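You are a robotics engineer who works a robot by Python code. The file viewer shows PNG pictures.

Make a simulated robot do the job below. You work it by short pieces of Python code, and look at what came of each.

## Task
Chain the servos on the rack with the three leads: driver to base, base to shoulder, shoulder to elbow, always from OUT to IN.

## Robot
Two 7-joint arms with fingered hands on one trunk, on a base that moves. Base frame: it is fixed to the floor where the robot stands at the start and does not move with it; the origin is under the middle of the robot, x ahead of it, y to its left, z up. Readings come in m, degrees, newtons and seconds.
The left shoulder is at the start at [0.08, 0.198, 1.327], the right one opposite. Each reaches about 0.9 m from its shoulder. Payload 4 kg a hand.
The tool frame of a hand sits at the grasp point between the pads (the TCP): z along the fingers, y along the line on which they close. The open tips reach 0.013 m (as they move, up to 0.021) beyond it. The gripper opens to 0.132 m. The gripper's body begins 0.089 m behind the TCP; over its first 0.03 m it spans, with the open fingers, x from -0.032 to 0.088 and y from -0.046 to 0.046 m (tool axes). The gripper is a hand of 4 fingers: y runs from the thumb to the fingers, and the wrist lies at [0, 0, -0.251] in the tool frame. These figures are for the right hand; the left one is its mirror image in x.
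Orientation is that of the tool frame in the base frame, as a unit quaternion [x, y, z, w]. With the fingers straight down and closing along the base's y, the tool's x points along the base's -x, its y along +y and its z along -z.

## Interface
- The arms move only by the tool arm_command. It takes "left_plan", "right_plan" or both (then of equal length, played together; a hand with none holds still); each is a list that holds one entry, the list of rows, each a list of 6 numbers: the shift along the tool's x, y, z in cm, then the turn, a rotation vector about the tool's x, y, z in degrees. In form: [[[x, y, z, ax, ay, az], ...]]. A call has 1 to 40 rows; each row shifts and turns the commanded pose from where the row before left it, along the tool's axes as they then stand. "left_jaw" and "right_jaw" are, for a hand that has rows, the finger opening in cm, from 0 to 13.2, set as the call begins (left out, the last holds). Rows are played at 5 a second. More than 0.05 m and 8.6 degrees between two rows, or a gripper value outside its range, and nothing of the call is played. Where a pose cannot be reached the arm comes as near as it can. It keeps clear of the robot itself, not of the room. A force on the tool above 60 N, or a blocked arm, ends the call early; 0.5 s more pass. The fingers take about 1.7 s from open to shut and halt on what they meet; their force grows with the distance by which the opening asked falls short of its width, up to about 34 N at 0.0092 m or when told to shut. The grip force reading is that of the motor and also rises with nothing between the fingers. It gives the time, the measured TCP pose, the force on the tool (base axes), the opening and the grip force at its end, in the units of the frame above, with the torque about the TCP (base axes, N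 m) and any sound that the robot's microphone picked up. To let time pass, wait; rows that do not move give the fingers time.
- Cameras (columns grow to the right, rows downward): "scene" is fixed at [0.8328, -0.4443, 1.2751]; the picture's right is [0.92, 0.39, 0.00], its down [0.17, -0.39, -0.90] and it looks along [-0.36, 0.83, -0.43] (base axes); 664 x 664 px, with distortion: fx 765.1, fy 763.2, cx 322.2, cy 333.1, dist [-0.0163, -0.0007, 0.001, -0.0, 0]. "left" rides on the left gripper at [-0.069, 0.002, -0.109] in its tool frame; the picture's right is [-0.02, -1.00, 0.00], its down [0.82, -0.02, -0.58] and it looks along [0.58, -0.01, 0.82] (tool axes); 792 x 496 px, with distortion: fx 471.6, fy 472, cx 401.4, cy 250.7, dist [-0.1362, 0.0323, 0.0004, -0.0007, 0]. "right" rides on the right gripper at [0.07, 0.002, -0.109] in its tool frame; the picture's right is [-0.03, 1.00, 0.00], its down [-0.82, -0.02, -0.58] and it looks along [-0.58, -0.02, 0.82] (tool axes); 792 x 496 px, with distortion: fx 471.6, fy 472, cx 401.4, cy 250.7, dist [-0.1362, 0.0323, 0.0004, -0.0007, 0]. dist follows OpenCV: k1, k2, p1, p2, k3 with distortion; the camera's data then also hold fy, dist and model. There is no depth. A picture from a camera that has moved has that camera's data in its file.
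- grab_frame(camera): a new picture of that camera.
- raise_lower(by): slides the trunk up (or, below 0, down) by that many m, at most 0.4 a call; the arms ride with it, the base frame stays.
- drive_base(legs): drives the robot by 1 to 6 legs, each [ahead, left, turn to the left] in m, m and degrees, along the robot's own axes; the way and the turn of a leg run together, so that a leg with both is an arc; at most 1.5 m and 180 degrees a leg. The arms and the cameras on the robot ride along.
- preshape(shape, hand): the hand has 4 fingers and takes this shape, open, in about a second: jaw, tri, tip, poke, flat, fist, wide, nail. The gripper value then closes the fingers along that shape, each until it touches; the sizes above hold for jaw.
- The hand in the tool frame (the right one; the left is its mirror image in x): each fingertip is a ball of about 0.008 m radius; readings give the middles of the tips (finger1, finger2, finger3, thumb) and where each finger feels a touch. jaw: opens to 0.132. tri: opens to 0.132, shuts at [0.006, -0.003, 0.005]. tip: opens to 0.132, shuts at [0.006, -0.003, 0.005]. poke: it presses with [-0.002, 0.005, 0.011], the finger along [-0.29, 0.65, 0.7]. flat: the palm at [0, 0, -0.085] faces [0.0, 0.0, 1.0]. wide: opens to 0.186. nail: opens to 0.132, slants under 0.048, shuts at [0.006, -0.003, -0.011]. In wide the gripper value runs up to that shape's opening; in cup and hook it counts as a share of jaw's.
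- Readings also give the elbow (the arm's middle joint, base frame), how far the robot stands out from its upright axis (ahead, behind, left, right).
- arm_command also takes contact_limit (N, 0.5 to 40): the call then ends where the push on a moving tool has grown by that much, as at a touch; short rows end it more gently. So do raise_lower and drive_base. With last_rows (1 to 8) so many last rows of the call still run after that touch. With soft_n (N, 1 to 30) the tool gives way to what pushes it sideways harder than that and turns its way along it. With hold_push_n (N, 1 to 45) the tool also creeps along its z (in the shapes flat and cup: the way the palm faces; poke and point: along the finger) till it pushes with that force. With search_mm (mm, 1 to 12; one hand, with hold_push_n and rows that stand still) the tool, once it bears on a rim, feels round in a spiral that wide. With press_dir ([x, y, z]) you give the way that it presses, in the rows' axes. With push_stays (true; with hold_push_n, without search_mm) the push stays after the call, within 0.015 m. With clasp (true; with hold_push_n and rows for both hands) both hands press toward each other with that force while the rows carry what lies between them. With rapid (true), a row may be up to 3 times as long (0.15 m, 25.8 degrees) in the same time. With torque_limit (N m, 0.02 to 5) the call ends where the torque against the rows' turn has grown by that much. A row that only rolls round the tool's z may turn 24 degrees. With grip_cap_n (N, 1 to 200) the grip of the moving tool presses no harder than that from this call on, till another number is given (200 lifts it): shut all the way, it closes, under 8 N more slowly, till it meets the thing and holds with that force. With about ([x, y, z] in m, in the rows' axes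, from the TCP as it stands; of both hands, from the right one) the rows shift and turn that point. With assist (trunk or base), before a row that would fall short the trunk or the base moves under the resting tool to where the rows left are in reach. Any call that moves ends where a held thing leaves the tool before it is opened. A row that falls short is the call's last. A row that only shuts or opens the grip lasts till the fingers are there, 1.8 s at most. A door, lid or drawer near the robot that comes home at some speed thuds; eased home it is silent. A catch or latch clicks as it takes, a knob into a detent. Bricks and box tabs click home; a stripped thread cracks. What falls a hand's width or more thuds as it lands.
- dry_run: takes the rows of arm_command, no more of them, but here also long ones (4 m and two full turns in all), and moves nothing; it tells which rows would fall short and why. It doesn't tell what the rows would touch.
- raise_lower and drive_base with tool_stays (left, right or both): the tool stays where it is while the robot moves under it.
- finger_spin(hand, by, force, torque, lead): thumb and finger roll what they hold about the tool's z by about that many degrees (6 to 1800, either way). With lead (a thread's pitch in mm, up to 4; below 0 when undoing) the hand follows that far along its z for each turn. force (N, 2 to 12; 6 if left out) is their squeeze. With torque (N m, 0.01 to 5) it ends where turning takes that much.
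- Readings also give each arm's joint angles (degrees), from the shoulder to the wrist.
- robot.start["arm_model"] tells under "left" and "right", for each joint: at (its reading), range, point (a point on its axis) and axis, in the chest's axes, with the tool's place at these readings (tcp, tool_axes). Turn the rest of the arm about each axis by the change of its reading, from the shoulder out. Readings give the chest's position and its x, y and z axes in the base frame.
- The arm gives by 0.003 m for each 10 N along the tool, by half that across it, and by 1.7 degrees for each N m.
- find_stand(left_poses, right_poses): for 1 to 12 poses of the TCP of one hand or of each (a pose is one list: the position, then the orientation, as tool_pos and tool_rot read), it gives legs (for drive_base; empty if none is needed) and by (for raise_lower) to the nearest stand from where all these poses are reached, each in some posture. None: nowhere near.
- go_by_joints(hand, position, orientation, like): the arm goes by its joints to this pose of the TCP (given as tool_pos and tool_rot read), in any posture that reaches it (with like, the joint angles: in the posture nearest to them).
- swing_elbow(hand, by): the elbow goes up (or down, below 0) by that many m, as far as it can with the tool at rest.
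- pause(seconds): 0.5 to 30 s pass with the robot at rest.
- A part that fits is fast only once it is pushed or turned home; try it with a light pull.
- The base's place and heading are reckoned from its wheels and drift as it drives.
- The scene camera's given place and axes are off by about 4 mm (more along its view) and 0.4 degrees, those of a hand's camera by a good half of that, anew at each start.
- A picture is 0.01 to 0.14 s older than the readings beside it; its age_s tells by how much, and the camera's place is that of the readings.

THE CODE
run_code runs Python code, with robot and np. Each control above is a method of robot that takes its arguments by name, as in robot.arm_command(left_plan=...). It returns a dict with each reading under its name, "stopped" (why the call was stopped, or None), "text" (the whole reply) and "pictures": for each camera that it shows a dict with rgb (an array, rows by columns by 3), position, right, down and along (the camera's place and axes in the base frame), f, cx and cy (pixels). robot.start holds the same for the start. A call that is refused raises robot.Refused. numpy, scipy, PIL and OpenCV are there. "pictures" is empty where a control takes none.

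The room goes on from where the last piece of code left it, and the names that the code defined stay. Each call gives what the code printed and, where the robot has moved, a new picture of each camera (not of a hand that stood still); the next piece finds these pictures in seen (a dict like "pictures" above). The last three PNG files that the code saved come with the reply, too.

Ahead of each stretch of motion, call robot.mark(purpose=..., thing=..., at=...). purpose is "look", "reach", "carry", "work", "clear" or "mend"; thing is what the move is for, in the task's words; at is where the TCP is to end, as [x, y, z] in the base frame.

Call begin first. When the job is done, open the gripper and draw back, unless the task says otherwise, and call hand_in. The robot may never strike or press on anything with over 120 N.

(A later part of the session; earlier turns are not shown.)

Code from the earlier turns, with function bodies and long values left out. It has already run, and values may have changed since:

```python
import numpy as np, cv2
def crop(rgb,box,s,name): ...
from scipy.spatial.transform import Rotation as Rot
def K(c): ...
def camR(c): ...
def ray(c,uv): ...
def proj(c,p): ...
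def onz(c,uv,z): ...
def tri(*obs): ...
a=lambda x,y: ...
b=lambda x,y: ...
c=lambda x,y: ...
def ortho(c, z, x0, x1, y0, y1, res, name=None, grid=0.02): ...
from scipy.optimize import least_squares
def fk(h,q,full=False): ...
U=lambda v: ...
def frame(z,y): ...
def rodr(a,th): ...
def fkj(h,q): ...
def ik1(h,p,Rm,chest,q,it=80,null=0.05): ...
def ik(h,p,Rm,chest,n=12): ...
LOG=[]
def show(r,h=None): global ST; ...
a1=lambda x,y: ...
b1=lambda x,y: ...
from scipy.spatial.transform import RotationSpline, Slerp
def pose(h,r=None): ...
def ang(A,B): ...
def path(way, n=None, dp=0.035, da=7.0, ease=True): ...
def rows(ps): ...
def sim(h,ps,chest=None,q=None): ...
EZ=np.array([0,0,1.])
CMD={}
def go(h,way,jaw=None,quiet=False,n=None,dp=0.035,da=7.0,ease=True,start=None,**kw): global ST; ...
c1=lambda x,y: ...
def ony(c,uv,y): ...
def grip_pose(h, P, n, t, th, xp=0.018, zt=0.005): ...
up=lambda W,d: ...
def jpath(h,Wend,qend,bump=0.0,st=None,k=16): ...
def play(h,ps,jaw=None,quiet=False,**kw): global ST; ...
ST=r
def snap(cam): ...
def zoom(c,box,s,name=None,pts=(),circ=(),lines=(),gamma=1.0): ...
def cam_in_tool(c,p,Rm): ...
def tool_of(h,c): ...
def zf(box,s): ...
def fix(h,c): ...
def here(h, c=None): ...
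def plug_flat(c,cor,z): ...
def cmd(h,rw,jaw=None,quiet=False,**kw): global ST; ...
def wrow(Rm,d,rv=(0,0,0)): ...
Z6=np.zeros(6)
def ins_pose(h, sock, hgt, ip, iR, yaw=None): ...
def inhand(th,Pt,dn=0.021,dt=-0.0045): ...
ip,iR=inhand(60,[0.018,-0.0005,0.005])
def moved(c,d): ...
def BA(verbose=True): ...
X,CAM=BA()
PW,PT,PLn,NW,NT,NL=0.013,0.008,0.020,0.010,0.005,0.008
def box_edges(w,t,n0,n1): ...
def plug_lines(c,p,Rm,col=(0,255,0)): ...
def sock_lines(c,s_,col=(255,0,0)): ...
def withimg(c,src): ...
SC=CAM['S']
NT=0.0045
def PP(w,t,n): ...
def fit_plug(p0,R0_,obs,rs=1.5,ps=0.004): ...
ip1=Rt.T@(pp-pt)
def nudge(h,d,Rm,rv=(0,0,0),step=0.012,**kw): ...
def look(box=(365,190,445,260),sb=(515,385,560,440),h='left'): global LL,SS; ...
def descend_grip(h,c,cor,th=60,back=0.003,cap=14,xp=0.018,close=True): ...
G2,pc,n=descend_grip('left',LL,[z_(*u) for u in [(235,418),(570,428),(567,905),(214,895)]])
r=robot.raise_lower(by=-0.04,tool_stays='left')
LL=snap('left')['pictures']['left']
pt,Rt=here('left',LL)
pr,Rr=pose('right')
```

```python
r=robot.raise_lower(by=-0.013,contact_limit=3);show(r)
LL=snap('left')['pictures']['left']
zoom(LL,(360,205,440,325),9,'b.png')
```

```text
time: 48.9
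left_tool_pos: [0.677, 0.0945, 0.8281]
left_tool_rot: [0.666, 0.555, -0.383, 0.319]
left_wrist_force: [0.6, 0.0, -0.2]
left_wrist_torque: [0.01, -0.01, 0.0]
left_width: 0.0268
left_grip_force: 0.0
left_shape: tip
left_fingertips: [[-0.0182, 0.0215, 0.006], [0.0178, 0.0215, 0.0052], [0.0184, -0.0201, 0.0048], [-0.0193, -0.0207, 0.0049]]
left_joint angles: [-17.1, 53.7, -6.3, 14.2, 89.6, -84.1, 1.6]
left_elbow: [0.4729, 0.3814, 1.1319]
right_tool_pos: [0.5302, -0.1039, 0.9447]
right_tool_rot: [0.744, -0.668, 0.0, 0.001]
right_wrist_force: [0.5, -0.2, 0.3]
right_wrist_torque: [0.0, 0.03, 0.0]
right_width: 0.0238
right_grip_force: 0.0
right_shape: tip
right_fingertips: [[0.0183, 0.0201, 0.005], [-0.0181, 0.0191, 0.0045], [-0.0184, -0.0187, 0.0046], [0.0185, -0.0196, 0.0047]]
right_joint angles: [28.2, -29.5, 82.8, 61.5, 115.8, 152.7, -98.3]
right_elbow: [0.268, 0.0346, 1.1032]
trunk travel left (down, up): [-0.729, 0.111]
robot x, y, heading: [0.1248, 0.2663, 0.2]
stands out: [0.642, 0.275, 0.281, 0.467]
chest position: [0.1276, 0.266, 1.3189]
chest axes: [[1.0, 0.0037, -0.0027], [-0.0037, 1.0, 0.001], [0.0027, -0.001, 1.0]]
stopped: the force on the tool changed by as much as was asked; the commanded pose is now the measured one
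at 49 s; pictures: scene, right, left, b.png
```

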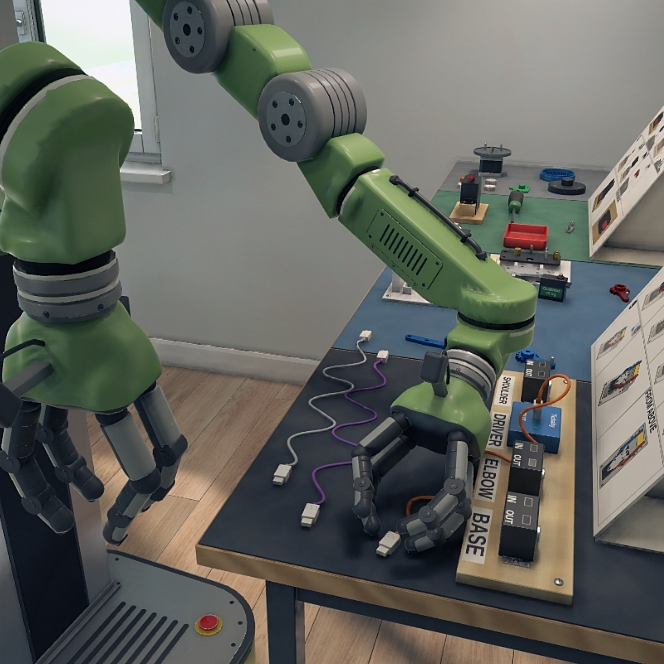

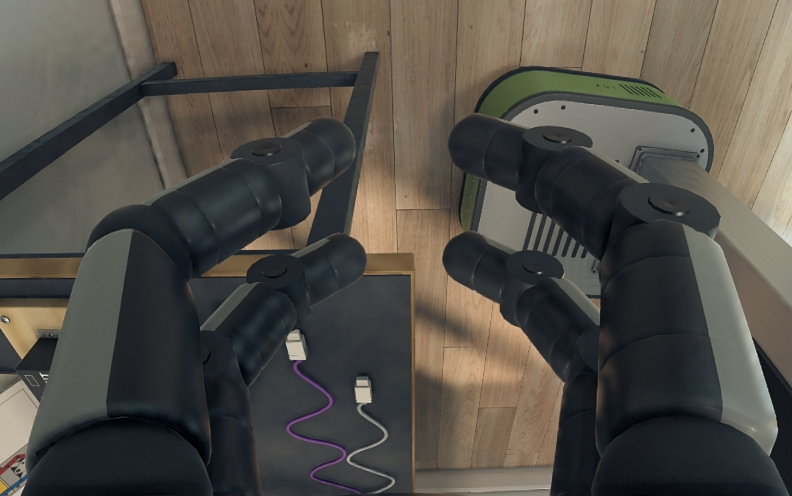

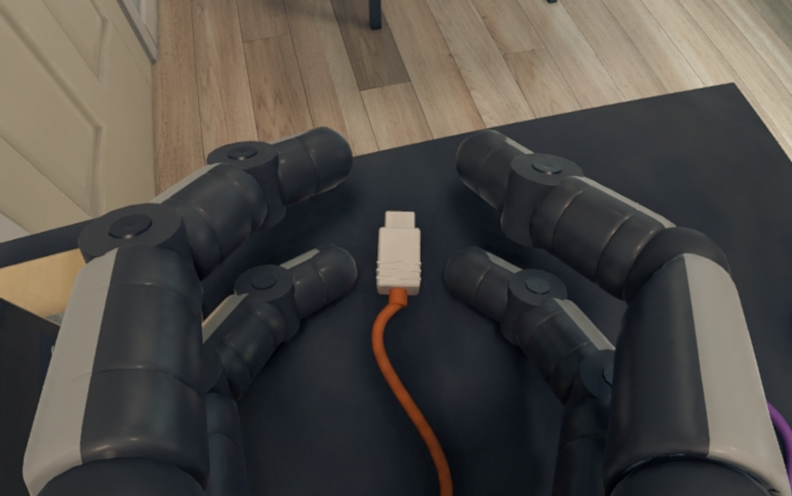

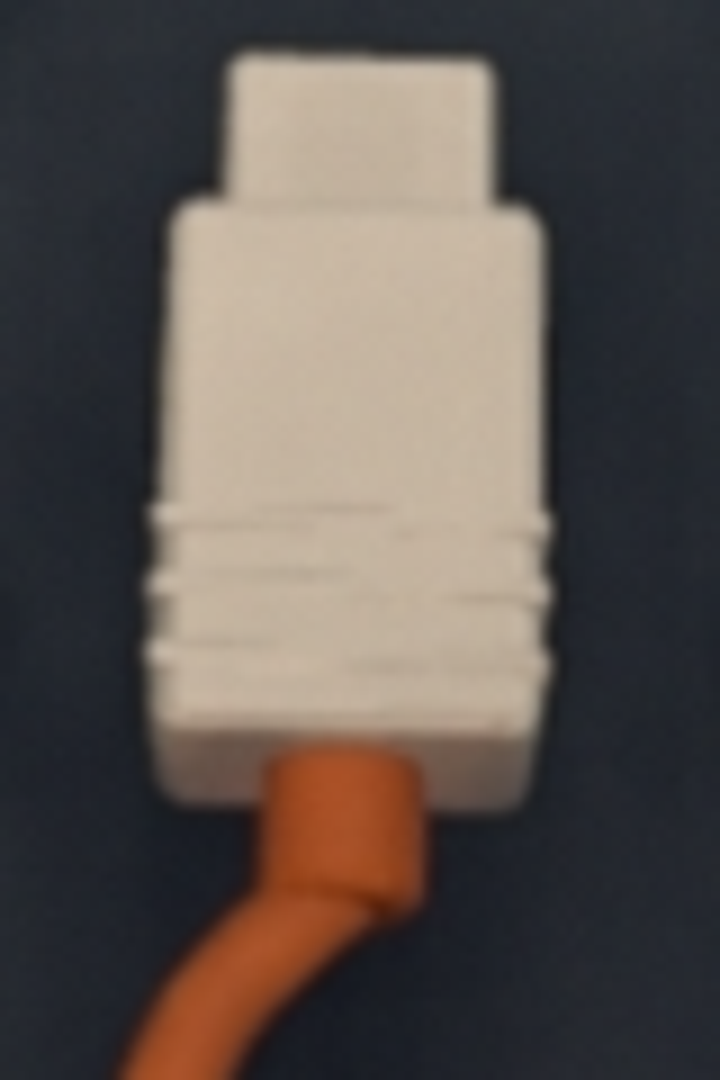

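```python
pt,Rt=here('left',LL)
r=cmd('left',[wrow(Rt,0.0008*n-0.0007*EZ),Z6,Z6,Z6,Z6],jaw=0,grip_cap_n=14,hold_push_n=3,press_dir=Rt.T@-EZ)
LG=snap('left')['pictures']['left']
zoom(LG,(365,205,440,315),9,'a.png')
tc=r.get('left_touch');print(tc)
```

```text
time: 50.4
left_tool_pos: [0.6767, 0.0938, 0.8269]
left_tool_rot: [0.666, 0.555, -0.381, 0.32]
left_wrist_force: [0.9, -0.4, 0.9]
left_mean force: [0.23, -0.17, 1.8]
left_wrist_torque: [0.0, -0.01, 0.0]
left_width: 0.002
left_grip_force: 14.4
left_shape: tip
left_fingertips: [[-0.0177, 0.004, 0.0052], [0.0179, 0.0125, 0.005], [0.0181, -0.012, 0.0048], [-0.0188, -0.0063, 0.0044]]
left_touch: [-, [0.0198, 0.0077, 0.006], [0.0181, -0.0062, 0.0047], -]
left_joint angles: [-17.2, 53.9, -7.4, 15.3, 89.6, -84.1, 1.8]
left_elbow: [0.4725, 0.3812, 1.1312]
left joints allow a turn about the tool's z of: [170.0, -170.0]
chest position: [0.1272, 0.2662, 1.3189]
[None, [0.0198, 0.0077, 0.006], [0.0181, -0.0062, 0.0047], None]
at 50 s; pictures: scene, left, a.png
```

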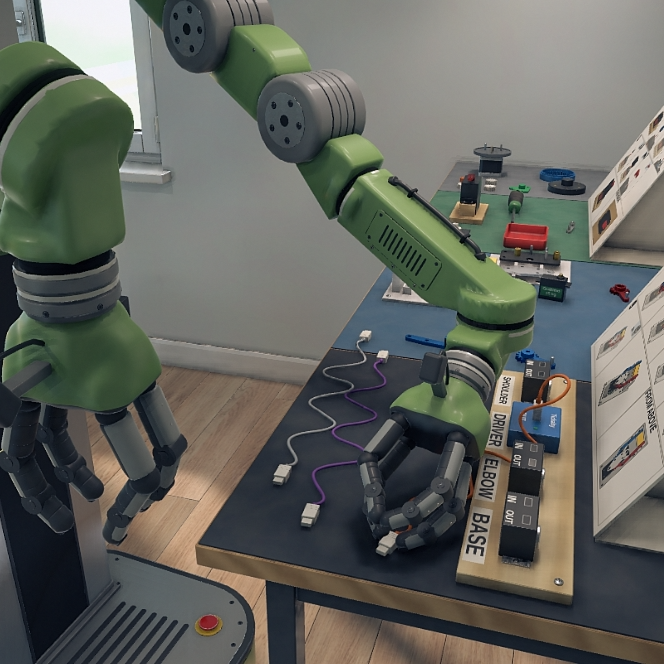

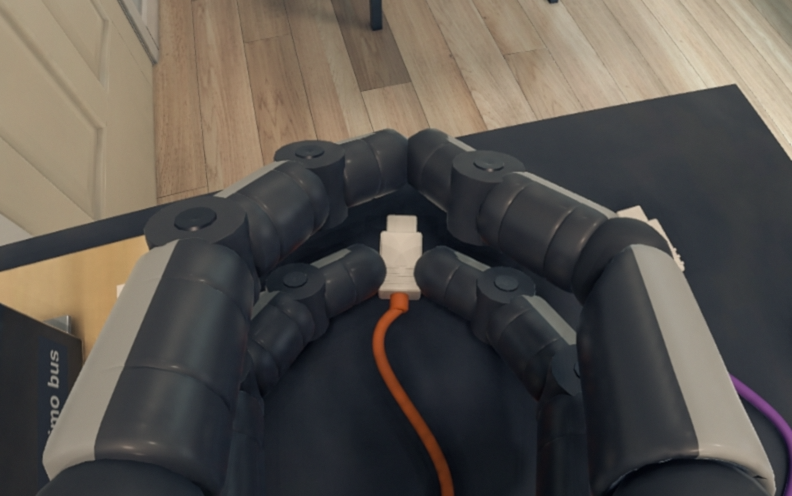

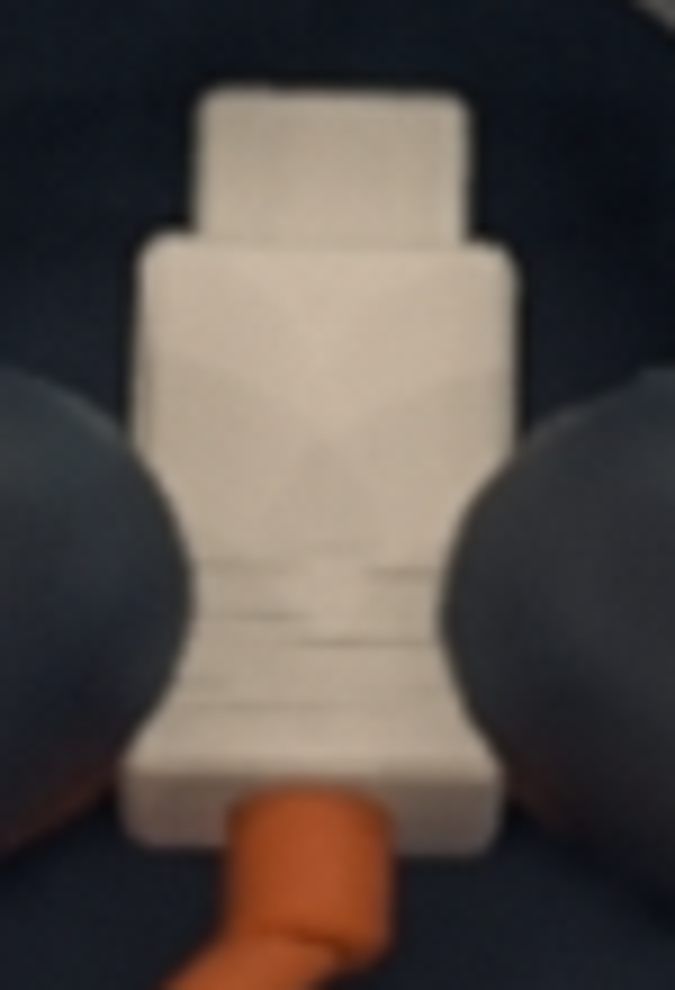

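```python
YAW=np.radians(5.97);EX=np.array([np.cos(YAW),np.sin(YAW),0]);EY=np.array([-np.sin(YAW),np.cos(YAW),0])
def slerp(A,B,t): return Slerp([0,1],Rot.from_matrix([A,B]))(t).as_matrix()
ip2=ip1+[0,0.0004,0];iR2=iR
HI=ins_pose('left',X['baseIN'],0.010,ip2,iR2)
st=here('left',LG)
way=[st,up(st,0.012),(st[0]+[0,0,0.045],slerp(st[1],HI[1],0.05)),((st[0]+HI[0])/2+[0,0,0.06],slerp(st[1],HI[1],0.55)),up(HI,0.022),HI]
ps=path(way,dp=0.02);print(len(ps));print(sim('left',ps).round(0)[::3])
d=robot.dry_run(left_plan=[rows(ps)]);print(d['text'])
if 'every row' in d['text']:
    robot.mark(purpose='carry',thing='orange lead plug to base IN',at=list(map(float,HI[0]-[0,0,0.01])))
    r=play('left',ps)
    look(box=(355,170,455,260),sb=(505,470,555,530))
```

```text
21
[[ -17.   52.   -9.   21.   89.  -85.    5.    0.]
 [ -18.   35.    9.   38.   86.  -96.   23.    0.]
 [ -21.   35.   17.   41.   74. -104.   24.    0.]
 [ -25.   37.   21.   39.   60. -108.   17.    0.]
 [ -29.   38.   23.   40.   44. -107.    7.    0.]
 [ -33.   36.   22.   42.   26. -102.   -6.    0.]
 [ -37.   31.   22.   46.    7.  -92.  -19.    0.]]
every row is in reach
left fingertips at the last pose, as now bent (base frame): [[0.752, 0.138, 0.86], [0.784, 0.133, 0.878], [0.782, 0.157, 0.878], [0.75, 0.148, 0.86]]
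time: 54.9
left_tool_pos: [0.7632, 0.1431, 0.8736]
left_tool_rot: [0.965, 0.049, 0.258, -0.013]
left_wrist_force: [-0.1, 0.1, -0.1]
left_wrist_torque: [0.0, 0.01, 0.01]
left_width: 0.0022
left_grip_force: 13.8
left_shape: tip
left_fingertips: [[-0.0177, 0.0036, 0.0044], [0.0179, 0.0125, 0.005], [0.0186, -0.0114, 0.0051], [-0.0188, -0.0063, 0.0044]]
left_touch: [-, [0.0174, 0.0068, 0.0052], [0.0177, -0.0057, 0.0051], -]
left_joint angles: [-37.7, 31.8, 18.1, 46.1, 5.1, -88.2, -19.0]
left_elbow: [0.3926, 0.3156, 1.0982]
left joints allow a turn about the tool's z of: [150.0, -190.0]
chest position: [0.1262, 0.2658, 1.3208]
stopped: None err mm [-2.2  0.  -0.1] deg 0.17
tool from camera [0.7628 0.1436 0.8734]
at 55 s; pictures: scene, left, a.png
```

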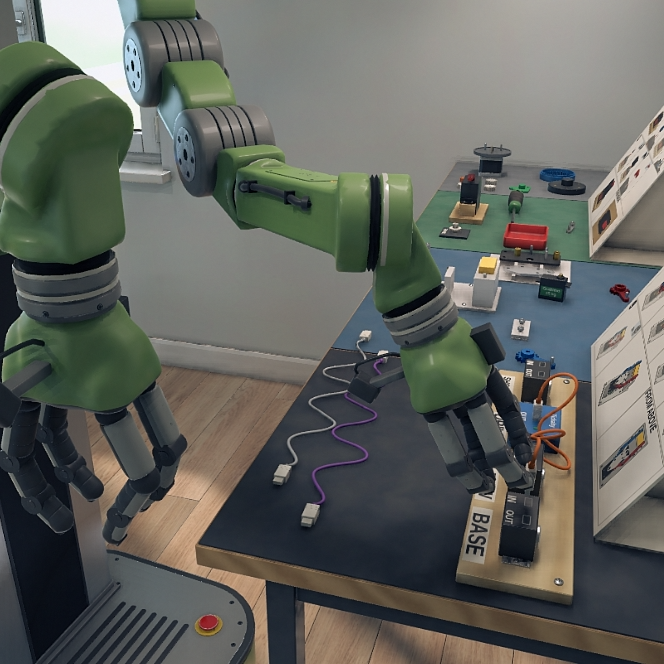

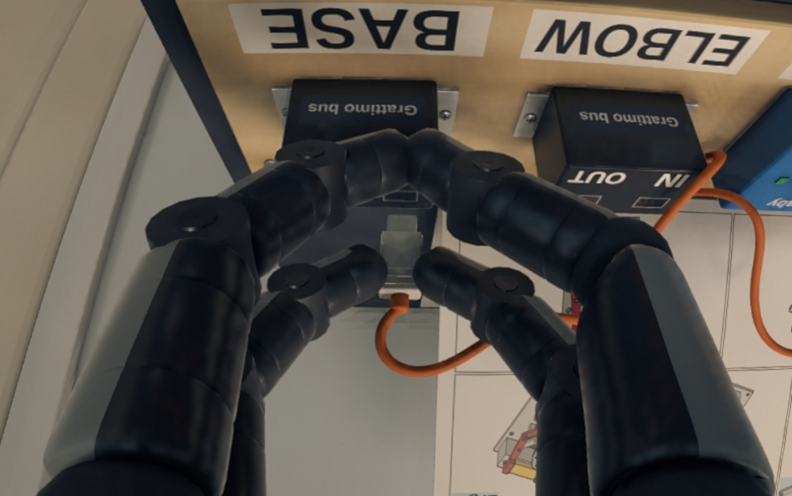

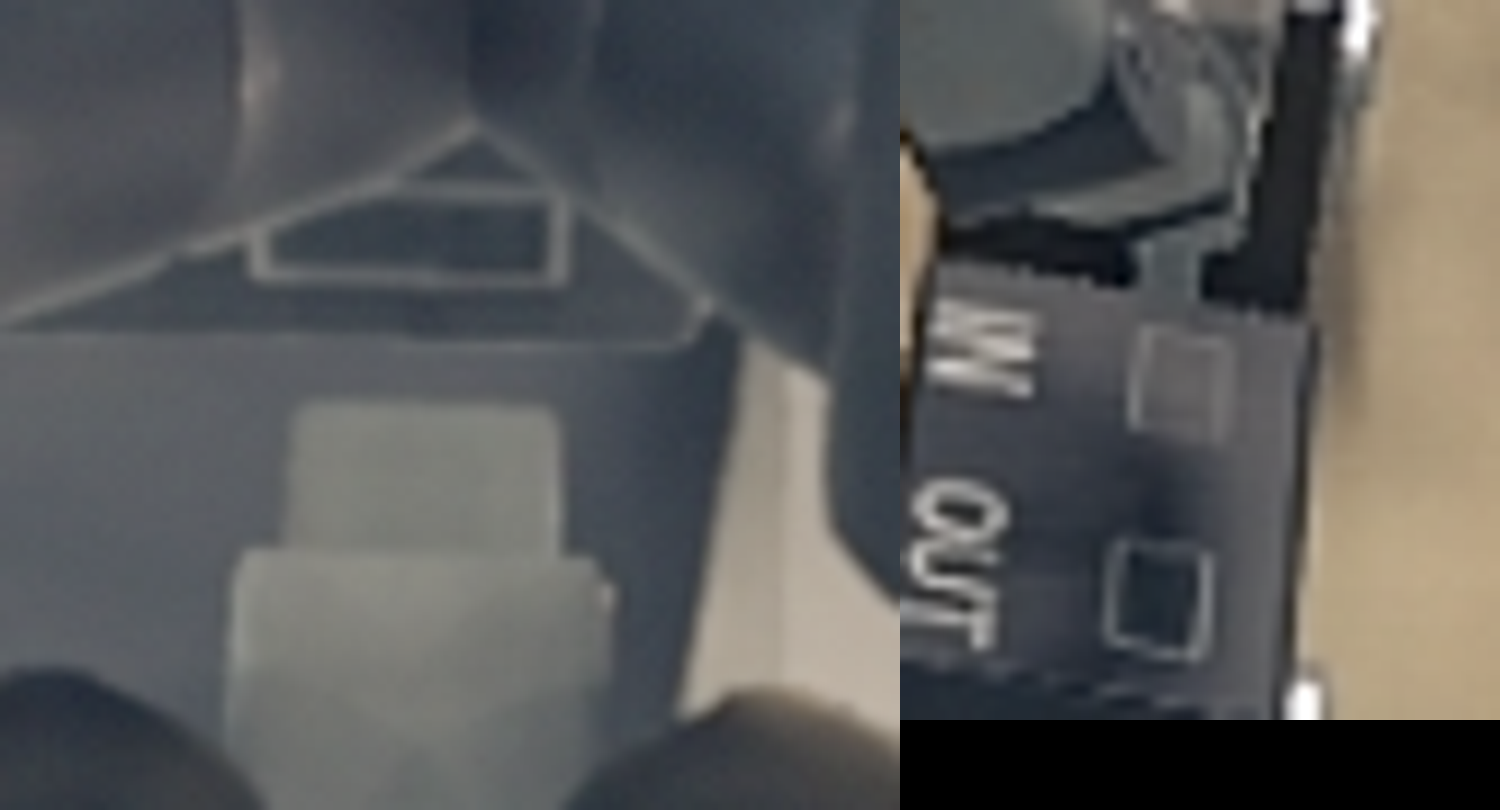

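```python
def anchor(c,Xp,uv):
    o,d=ray(c,uv);v=Xp-o;e=dict(c);e['position']=o+(v-d*(v@d));return e
def offset(ch_,sock,suv,nose_pt,nuv,sc_uv,sc_suv=None,Rp=None,n_on=-0.003):
    # nose_pt: point of the plug (w,t,n) seen at nuv in the hand camera; sc_uv: a pixel on the nose's axis in the scene picture
    c=anchor(ch_,sock,suv);s_=anchor(SC,sock,sc_suv) if sc_suv is not None else SC
    Rp=np.array([-EY,-EX,-EZ]).T if Rp is None else Rp
    def f(x):
        p=sock+x;A=proj(s_,p+Rp@[NW/2,0,0]);B=proj(s_,p+Rp@[NW/2,0,-0.01]);u=(B-A)/np.linalg.norm(B-A)
        return np.r_[proj(c,p+Rp@nose_pt)-nuv,(np.array(sc_uv)-A)@[u[1],-u[0]]]
    x=least_squares(f,[0,0,0.005],x_scale=1e-3).x
    print('nose rel socket: ahead %.2f left %.2f up %.2f mm'%(x@EX*1e3,x@EY*1e3,x[2]*1e3));return x
z_=zf((355,170),9);z2=zf((505,470),12)
x=offset(LL,X['baseIN'],z_(409,234),PP(0,NT/2,0),z_(426.5,404),z2(271.5,275),z2(280,383))
print(proj(SC,X['baseIN']),z2(280,383))
```

```text
nose rel socket: ahead -1.69 left 0.71 up 9.62 mm
[527.9184 501.5038] (527.875, 501.4583333333333)
at 55 s; pictures: none, as the robot has not moved
```

```python
pt,Rt=here('left',LL)
r=cmd('left',[wrow(Rt,-x*[1,1,0]-0.004*EZ),wrow(Rt,-0.0036*EZ),Z6],quiet=True)
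look(box=(355,170,455,260),sb=(505,470,555,530))
```

```text
tool from camera [0.7658 0.1426 0.8645]
at 56 s; pictures: scene, left, a.png
```

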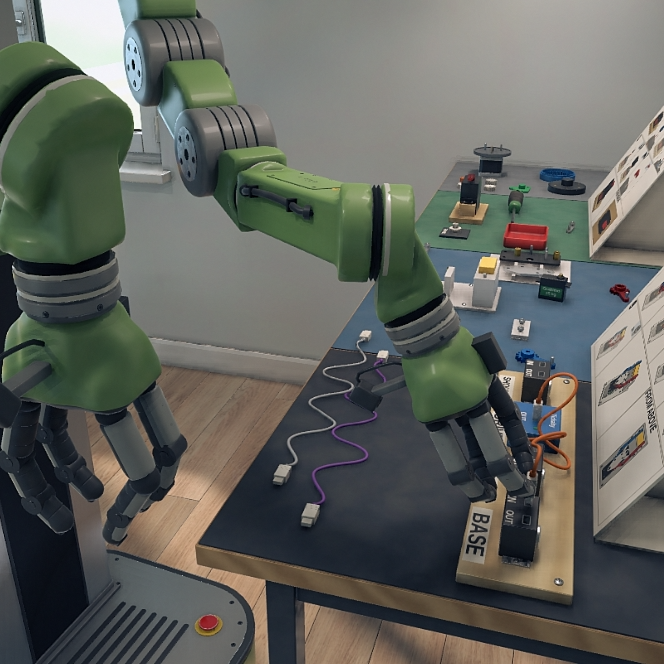

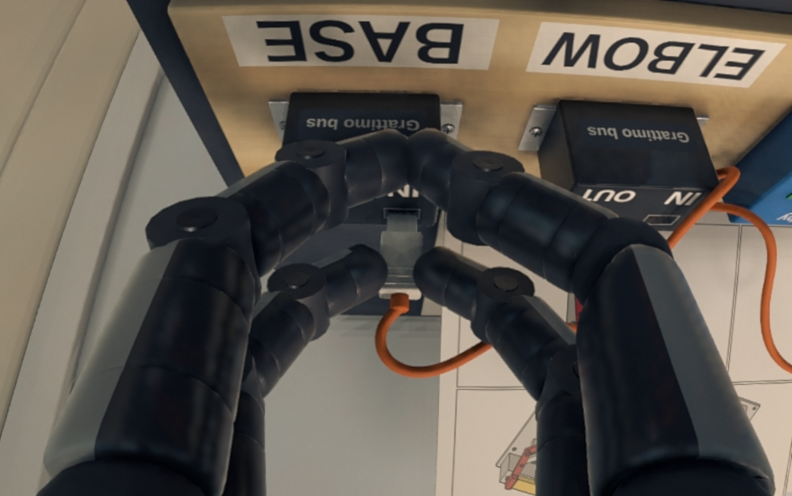

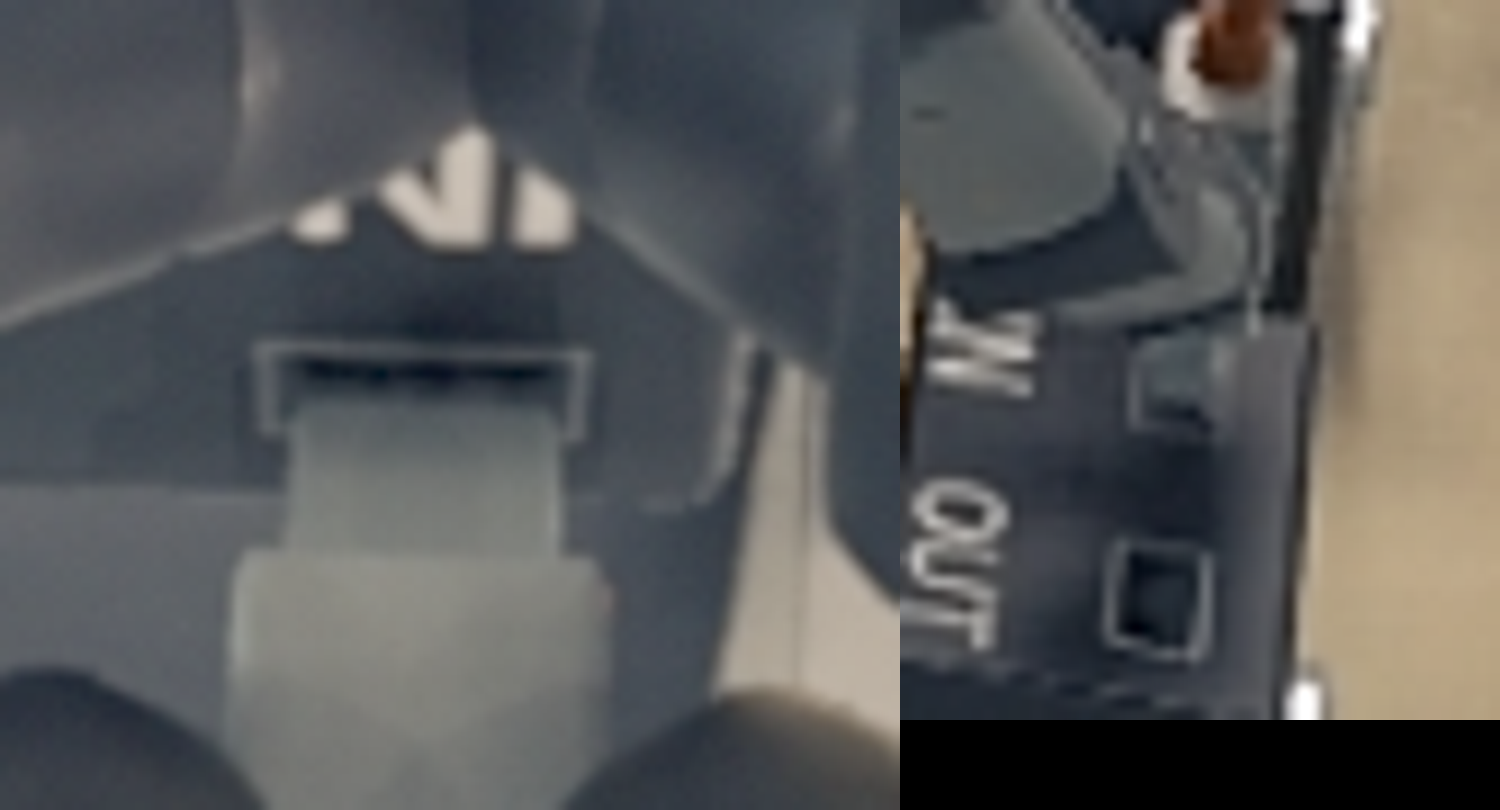

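```python
z0=here('left',LL)[0][2]
robot.mark(purpose='work',thing='plug into base IN',at=list(map(float,pose('left')[0]-[0,0,0.01])))
r=cmd('left',[wrow(Rt,-0.0002*EX-0.0012*EZ)]+[wrow(Rt,-0.0015*EZ)]*7,contact_limit=6)
look(box=(355,170,455,260),sb=(505,470,555,530))
```

```text
time: 57.6
left_tool_pos: [0.7667, 0.1423, 0.8601]
left_tool_rot: [0.965, 0.049, 0.258, -0.012]
left_wrist_force: [0.0, 0.8, 2.2]
left_wrist_torque: [0.01, -0.02, 0.0]
left_width: 0.0025
left_grip_force: 13.9
left_shape: tip
left_fingertips: [[-0.0177, 0.0036, 0.0044], [0.0179, 0.0125, 0.005], [0.0186, -0.0114, 0.0051], [-0.0188, -0.0063, 0.0044]]
left_touch: [-, [0.0187, 0.0071, 0.0045], [0.0186, -0.006, 0.0052], -]
left_joint angles: [-37.6, 33.2, 16.2, 44.0, 3.5, -85.1, -19.2]
left_elbow: [0.3983, 0.3134, 1.0985]
left joints allow a turn about the tool's z of: [150.0, -190.0]
chest position: [0.1258, 0.2659, 1.3208]
stopped in row 7 (left hand): the force on the tool changed by as much as was asked; the commanded pose now lies on the row's line, as far along as the tool got
tool from camera [0.766  0.1412 0.8611]
at 58 s; pictures: scene, left, a.png
```

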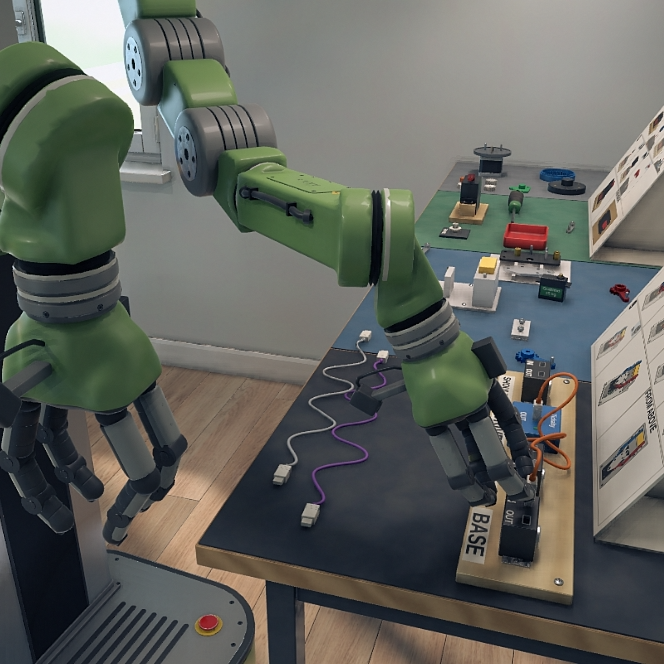

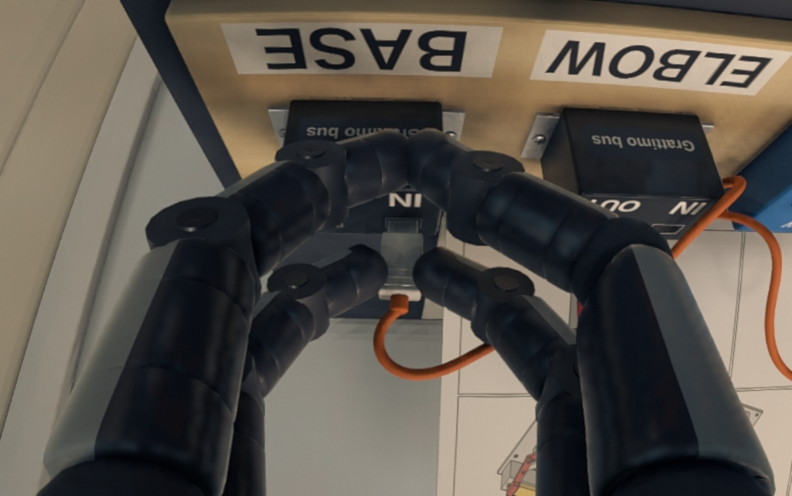

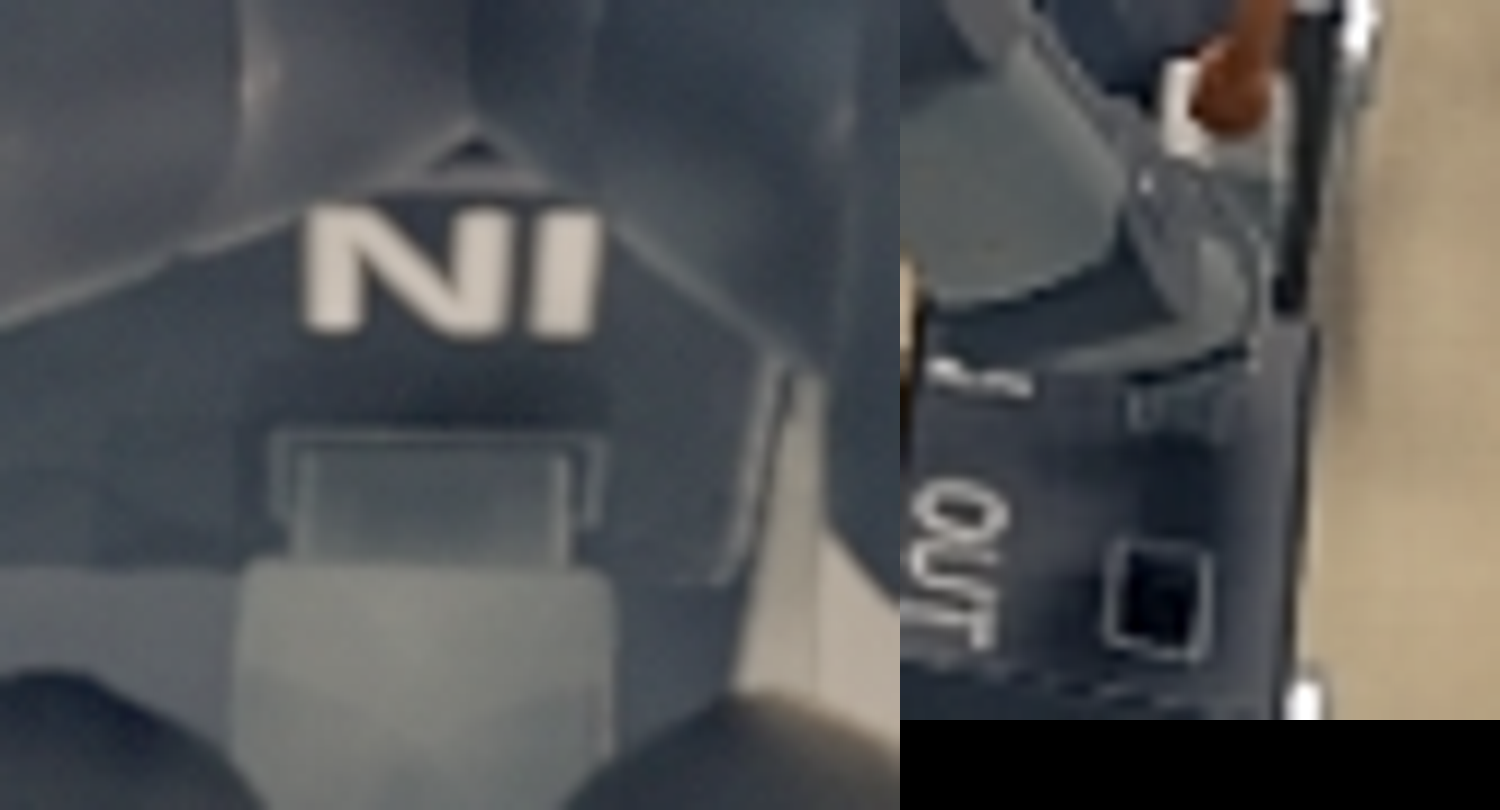

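```python
r=cmd('left',[wrow(Rt,-0.0005*EX)]*2+[Z6]*10,hold_push_n=18,press_dir=Rt.T@-EZ,grip_cap_n=25,jaw=0)
look(box=(355,170,455,260),sb=(505,470,555,530))
```

```text
time: 60.4
left_tool_pos: [0.7664, 0.1411, 0.8514]
left_tool_rot: [0.962, 0.052, 0.268, -0.011]
left_wrist_force: [-3.1, 5.0, 17.6]
left_mean force: [-2.49, 2.79, 14.59]
left_wrist_torque: [0.04, -0.35, 0.16]
left_width: 0.0029
left_grip_force: 25.1
left_shape: tip
left_fingertips: [[-0.0177, 0.0036, 0.0044], [0.0188, 0.0093, 0.0037], [0.0182, -0.0118, 0.0047], [-0.0188, -0.0063, 0.0044]]
left_touch: [-, [0.0191, 0.0054, 0.0038], [0.0185, -0.0073, 0.0035], -]
left_joint angles: [-37.9, 33.9, 14.5, 42.9, 1.3, -81.7, -18.9]
left_elbow: [0.3965, 0.3159, 1.0958]
left joints allow a turn about the tool's z of: [150.0, -190.0]
chest position: [0.1224, 0.2676, 1.3209]
heard: snap
tool from camera [0.7661 0.1413 0.854 ]
at 60 s; pictures: scene, left, a.png
```

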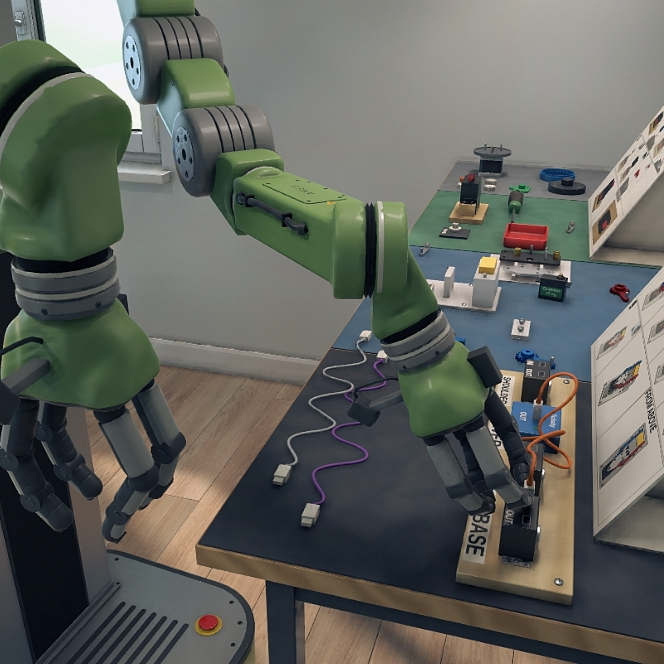

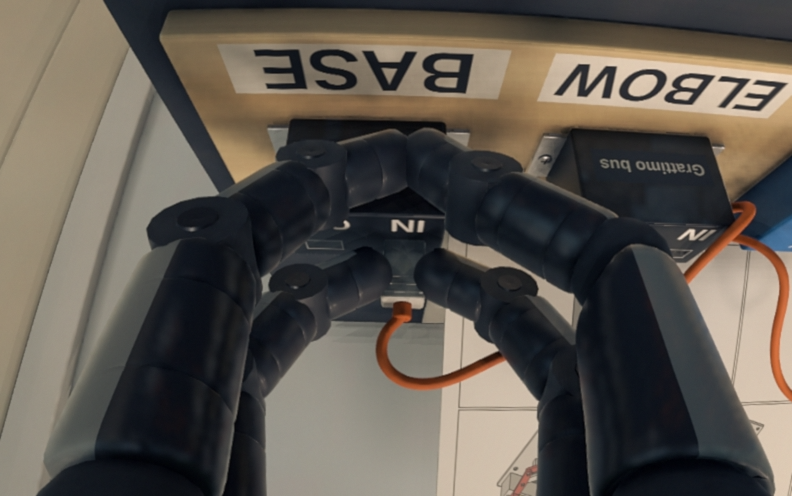

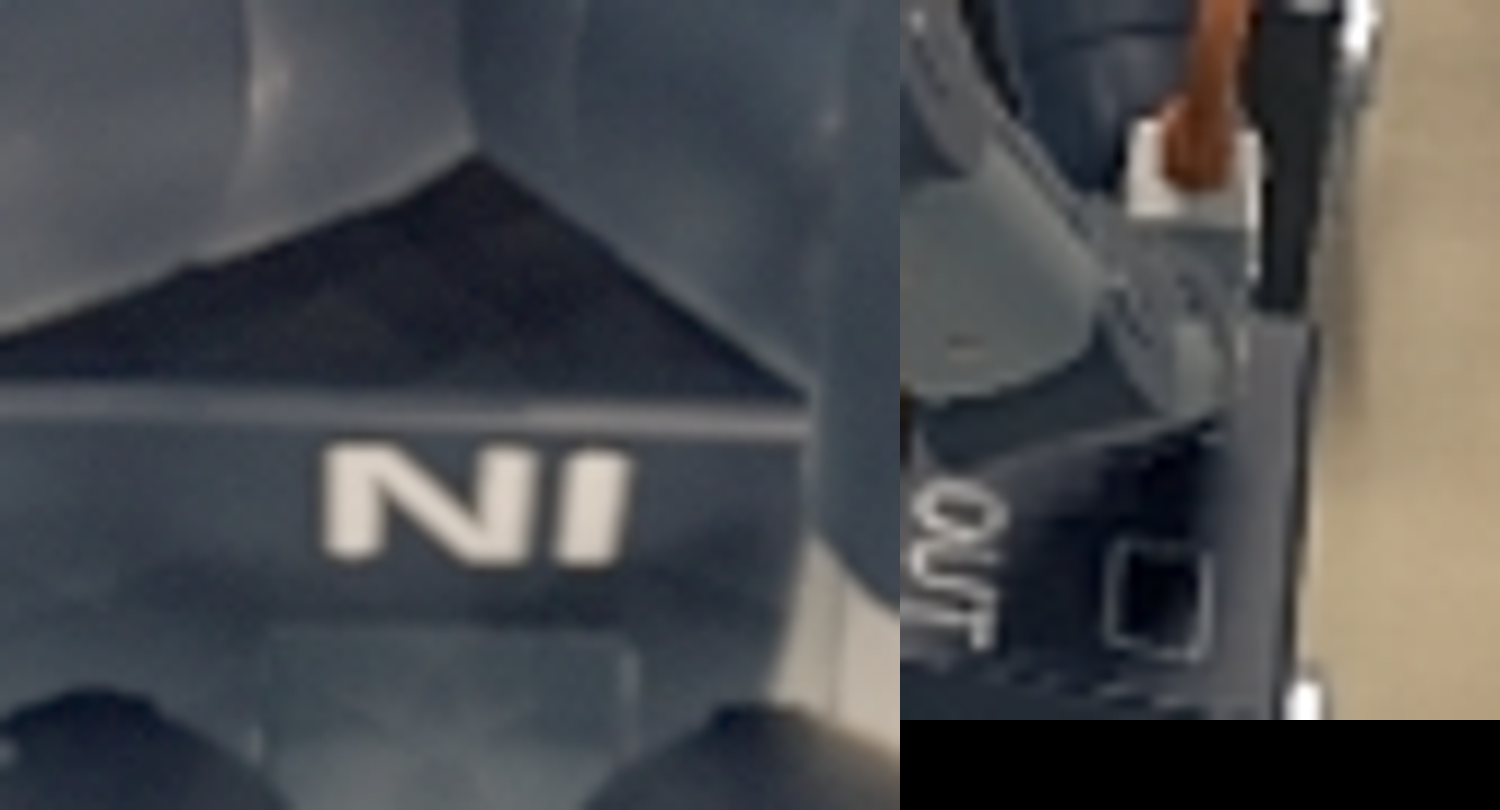

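```python
r=cmd('left',[Z6]*7,hold_push_n=3,press_dir=Rt.T@EZ)
look(box=(355,170,455,260),sb=(505,470,555,530))
```

```text
time: 62.0
left_tool_pos: [0.7654, 0.1433, 0.8559]
left_tool_rot: [0.966, 0.049, 0.255, -0.013]
left_wrist_force: [3.6, -2.0, -4.6]
left_mean force: [1.06, 0.64, 0.41]
left_wrist_torque: [-0.02, 0.09, -0.04]
left_width: 0.0022
left_grip_force: 24.6
left_shape: tip
left_fingertips: [[-0.0177, 0.0036, 0.0044], [0.0181, 0.0114, 0.0056], [0.018, -0.0108, 0.0044], [-0.0188, -0.0063, 0.0044]]
left_touch: [-, [0.0188, 0.0062, 0.0046], [0.0189, -0.0074, 0.0042], -]
left_joint angles: [-37.6, 33.0, 16.3, 43.7, 3.7, -84.9, -19.3]
left_elbow: [0.3963, 0.3155, 1.0973]
left joints allow a turn about the tool's z of: [150.0, -190.0]
chest position: [0.1275, 0.2652, 1.3209]
tool from camera [0.7654 0.1425 0.8562]
at 62 s; pictures: scene, left, a.png
```

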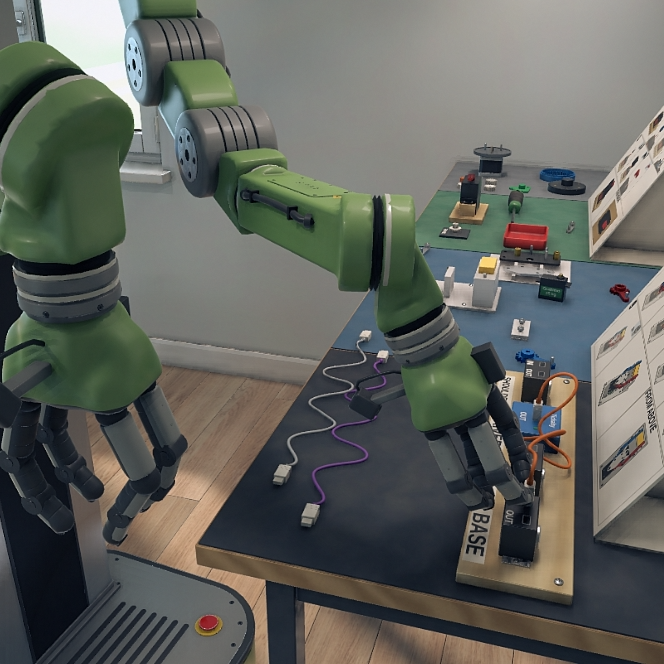

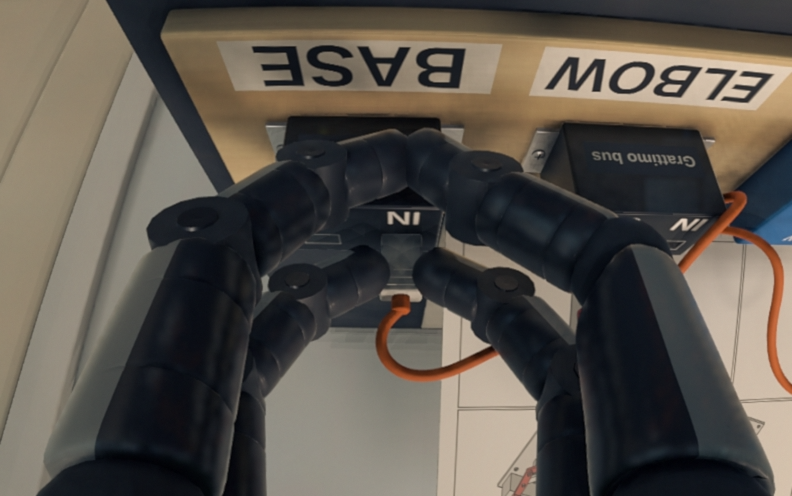

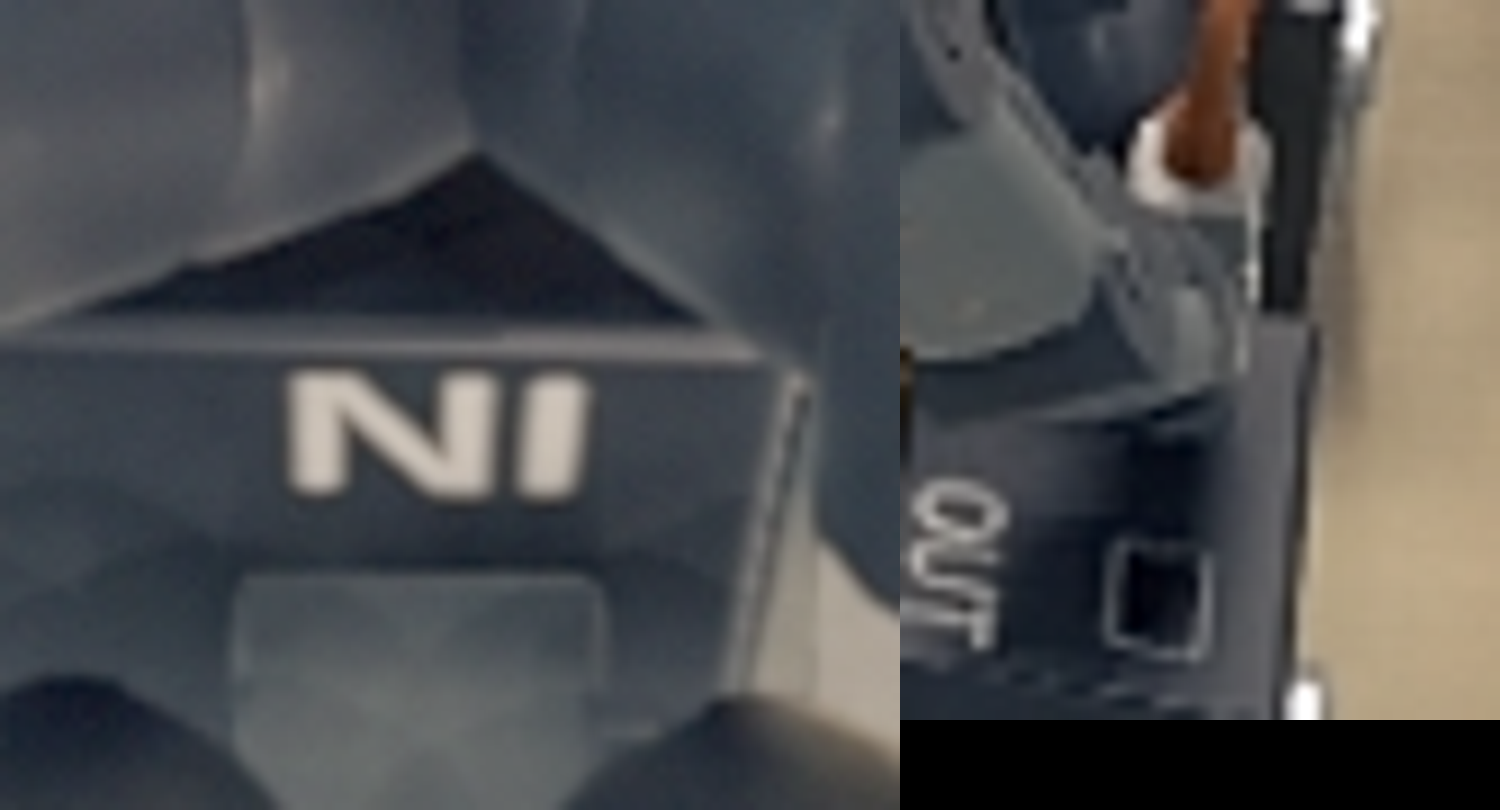

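```python
def b_pose(h,Pc,n,side,phi,xp=0.018,zt=0.005):
    # receiving hand: fingers along the plug's axis n; 'side' = direction (across the plug's width) of its camera and idle pair
    ph=np.radians(phi);z=n*np.cos(ph)+side*np.sin(ph);e=side*np.cos(ph)-n*np.sin(ph)
    x=e if h=='right' else -e
    return np.array(Pc)+e*xp-z*zt,np.array([x,np.cross(z,x),z]).T
al=np.radians(55);nH=-EY*np.cos(al)-EZ*np.sin(al);tH=-EY*np.sin(al)+EZ*np.cos(al)
PH=np.array([0.63,0.14,0.915])
T={}
T['R pick purple']=('right',grip_pose('right',[0.593,0.097,0.809],-EY,EZ,8))
T['R pick grey']=('right',grip_pose('right',[0.539,0.147,0.809],-EY,EZ,8))
T['R present']=('right',grip_pose('right',PH+0.0045*tH,nH,tH,8))
T['L receive']=('left',b_pose('left',PH-0.013*nH,nH,-EX,10))
T['L baseOUT']=('left',b_pose('left',X['baseOUT']+[0,0,0.0155],-EZ,-EY,10))
T['L shOUT']=('left',b_pose('left',X['shOUT']+[0,0,0.0155],-EZ,-EY,10))
T['L pick pL']=('left',grip_pose('left',[0.56,0.43,0.809],EY,EZ,60))
T['L pick gL']=('left',grip_pose('left',[0.502,0.497,0.809],EY,EZ,60))
T['L pick pL up']=('left',grip_pose('left',[0.56,0.43,0.87],EY,EZ,60))
T['L pick gL up']=('left',grip_pose('left',[0.502,0.497,0.87],EY,EZ,60))
T['L shIN']=('left',ins_pose('left',X['shIN'],-0.008,ip1,iR))
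T['L elbIN']=('left',ins_pose('left',X['elbIN'],-0.008,ip1,iR))
def reach(h,W,ch):
    sh=np.array(ch)+[0.077,0.197 if h=='left' else -0.199,0];return np.linalg.norm(W[0]-0.251*W[1][:,2]-sh)
for ch in ([0.18,0.20,1.32],[0.17,0.15,1.32]):
    print(ch)
    for k,(h,W) in T.items():
        print('  ',k,round(reach(h,W,ch),3),[x for x in ik(h,W[0],W[1],ch,n=8) if x[1][5]*(1 if h=='right' else -1)>0][:2])
```

```text
[0.18, 0.2, 1.32]
   R pick purple 0.435 [(35, [-19, -25, 56, 70, 126, 129, -35])]
   R pick grey 0.413 [(30, [-30, -30, 53, 78, 123, 134, -27])]
   R present 0.466 []
   L receive 0.438 [(26, [-15, -20, 68, 59, 82, -127, -18])]
   L baseOUT 0.62 [(32, [-25, 44, 13, 35, 42, -106, 65])]
   L shOUT 0.54 [(31, [3, 9, 55, 33, 51, -120, 45])]
   L pick pL 0.522 [(20, [-29, -20, 63, 32, 7, -143, -92])]
   L pick gL 0.468 [(25, [-23, -38, 61, 56, 0, -138, -102])]
   L pick pL up 0.481 [(9, [-29, -28, 77, 34, 14, -154, -89])]
   L pick gL up 0.422 [(13, [-23, -43, 66, 65, 6, -150, -101])]
   L shIN 0.432 [(42, [2, -23, 53, 74, 23, -87, -60])]
   L elbIN 0.483 [(53, [-25, -6, 41, 68, 12, -93, -31])]
[0.17, 0.15, 1.32]
   R pick purple 0.459 [(35, [-25, -20, 57, 63, 126, 128, -28])]
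   R pick grey 0.441 [(31, [-36, -24, 56, 68, 124, 132, -20])]
   R present 0.471 []
   L receive 0.438 [(22, [-7, -21, 72, 55, 86, -133, -21])]
   L baseOUT 0.61 [(33, [-20, 39, 19, 35, 44, -109, 62])]
   L shOUT 0.554 [(30, [9, 14, 50, 32, 51, -120, 40])]
   L pick pL 0.514 [(29, [-21, -22, 60, 40, -3, -134, -105])]
   L pick gL 0.464 [(29, [-13, -36, 54, 63, -12, -126, -118])]
   L pick pL up 0.472 [(19, [-21, -29, 69, 46, 2, -145, -105])]
   L pick gL up 0.418 [(27, [-12, -38, 54, 76, -8, -137, -121])]
   L shIN 0.444 [(46, [9, -18, 48, 74, 28, -88, -68])]
   L elbIN 0.474 [(56, [-18, -7, 38, 73, 15, -92, -38])]
at 62 s; pictures: none, as the robot has not moved
```

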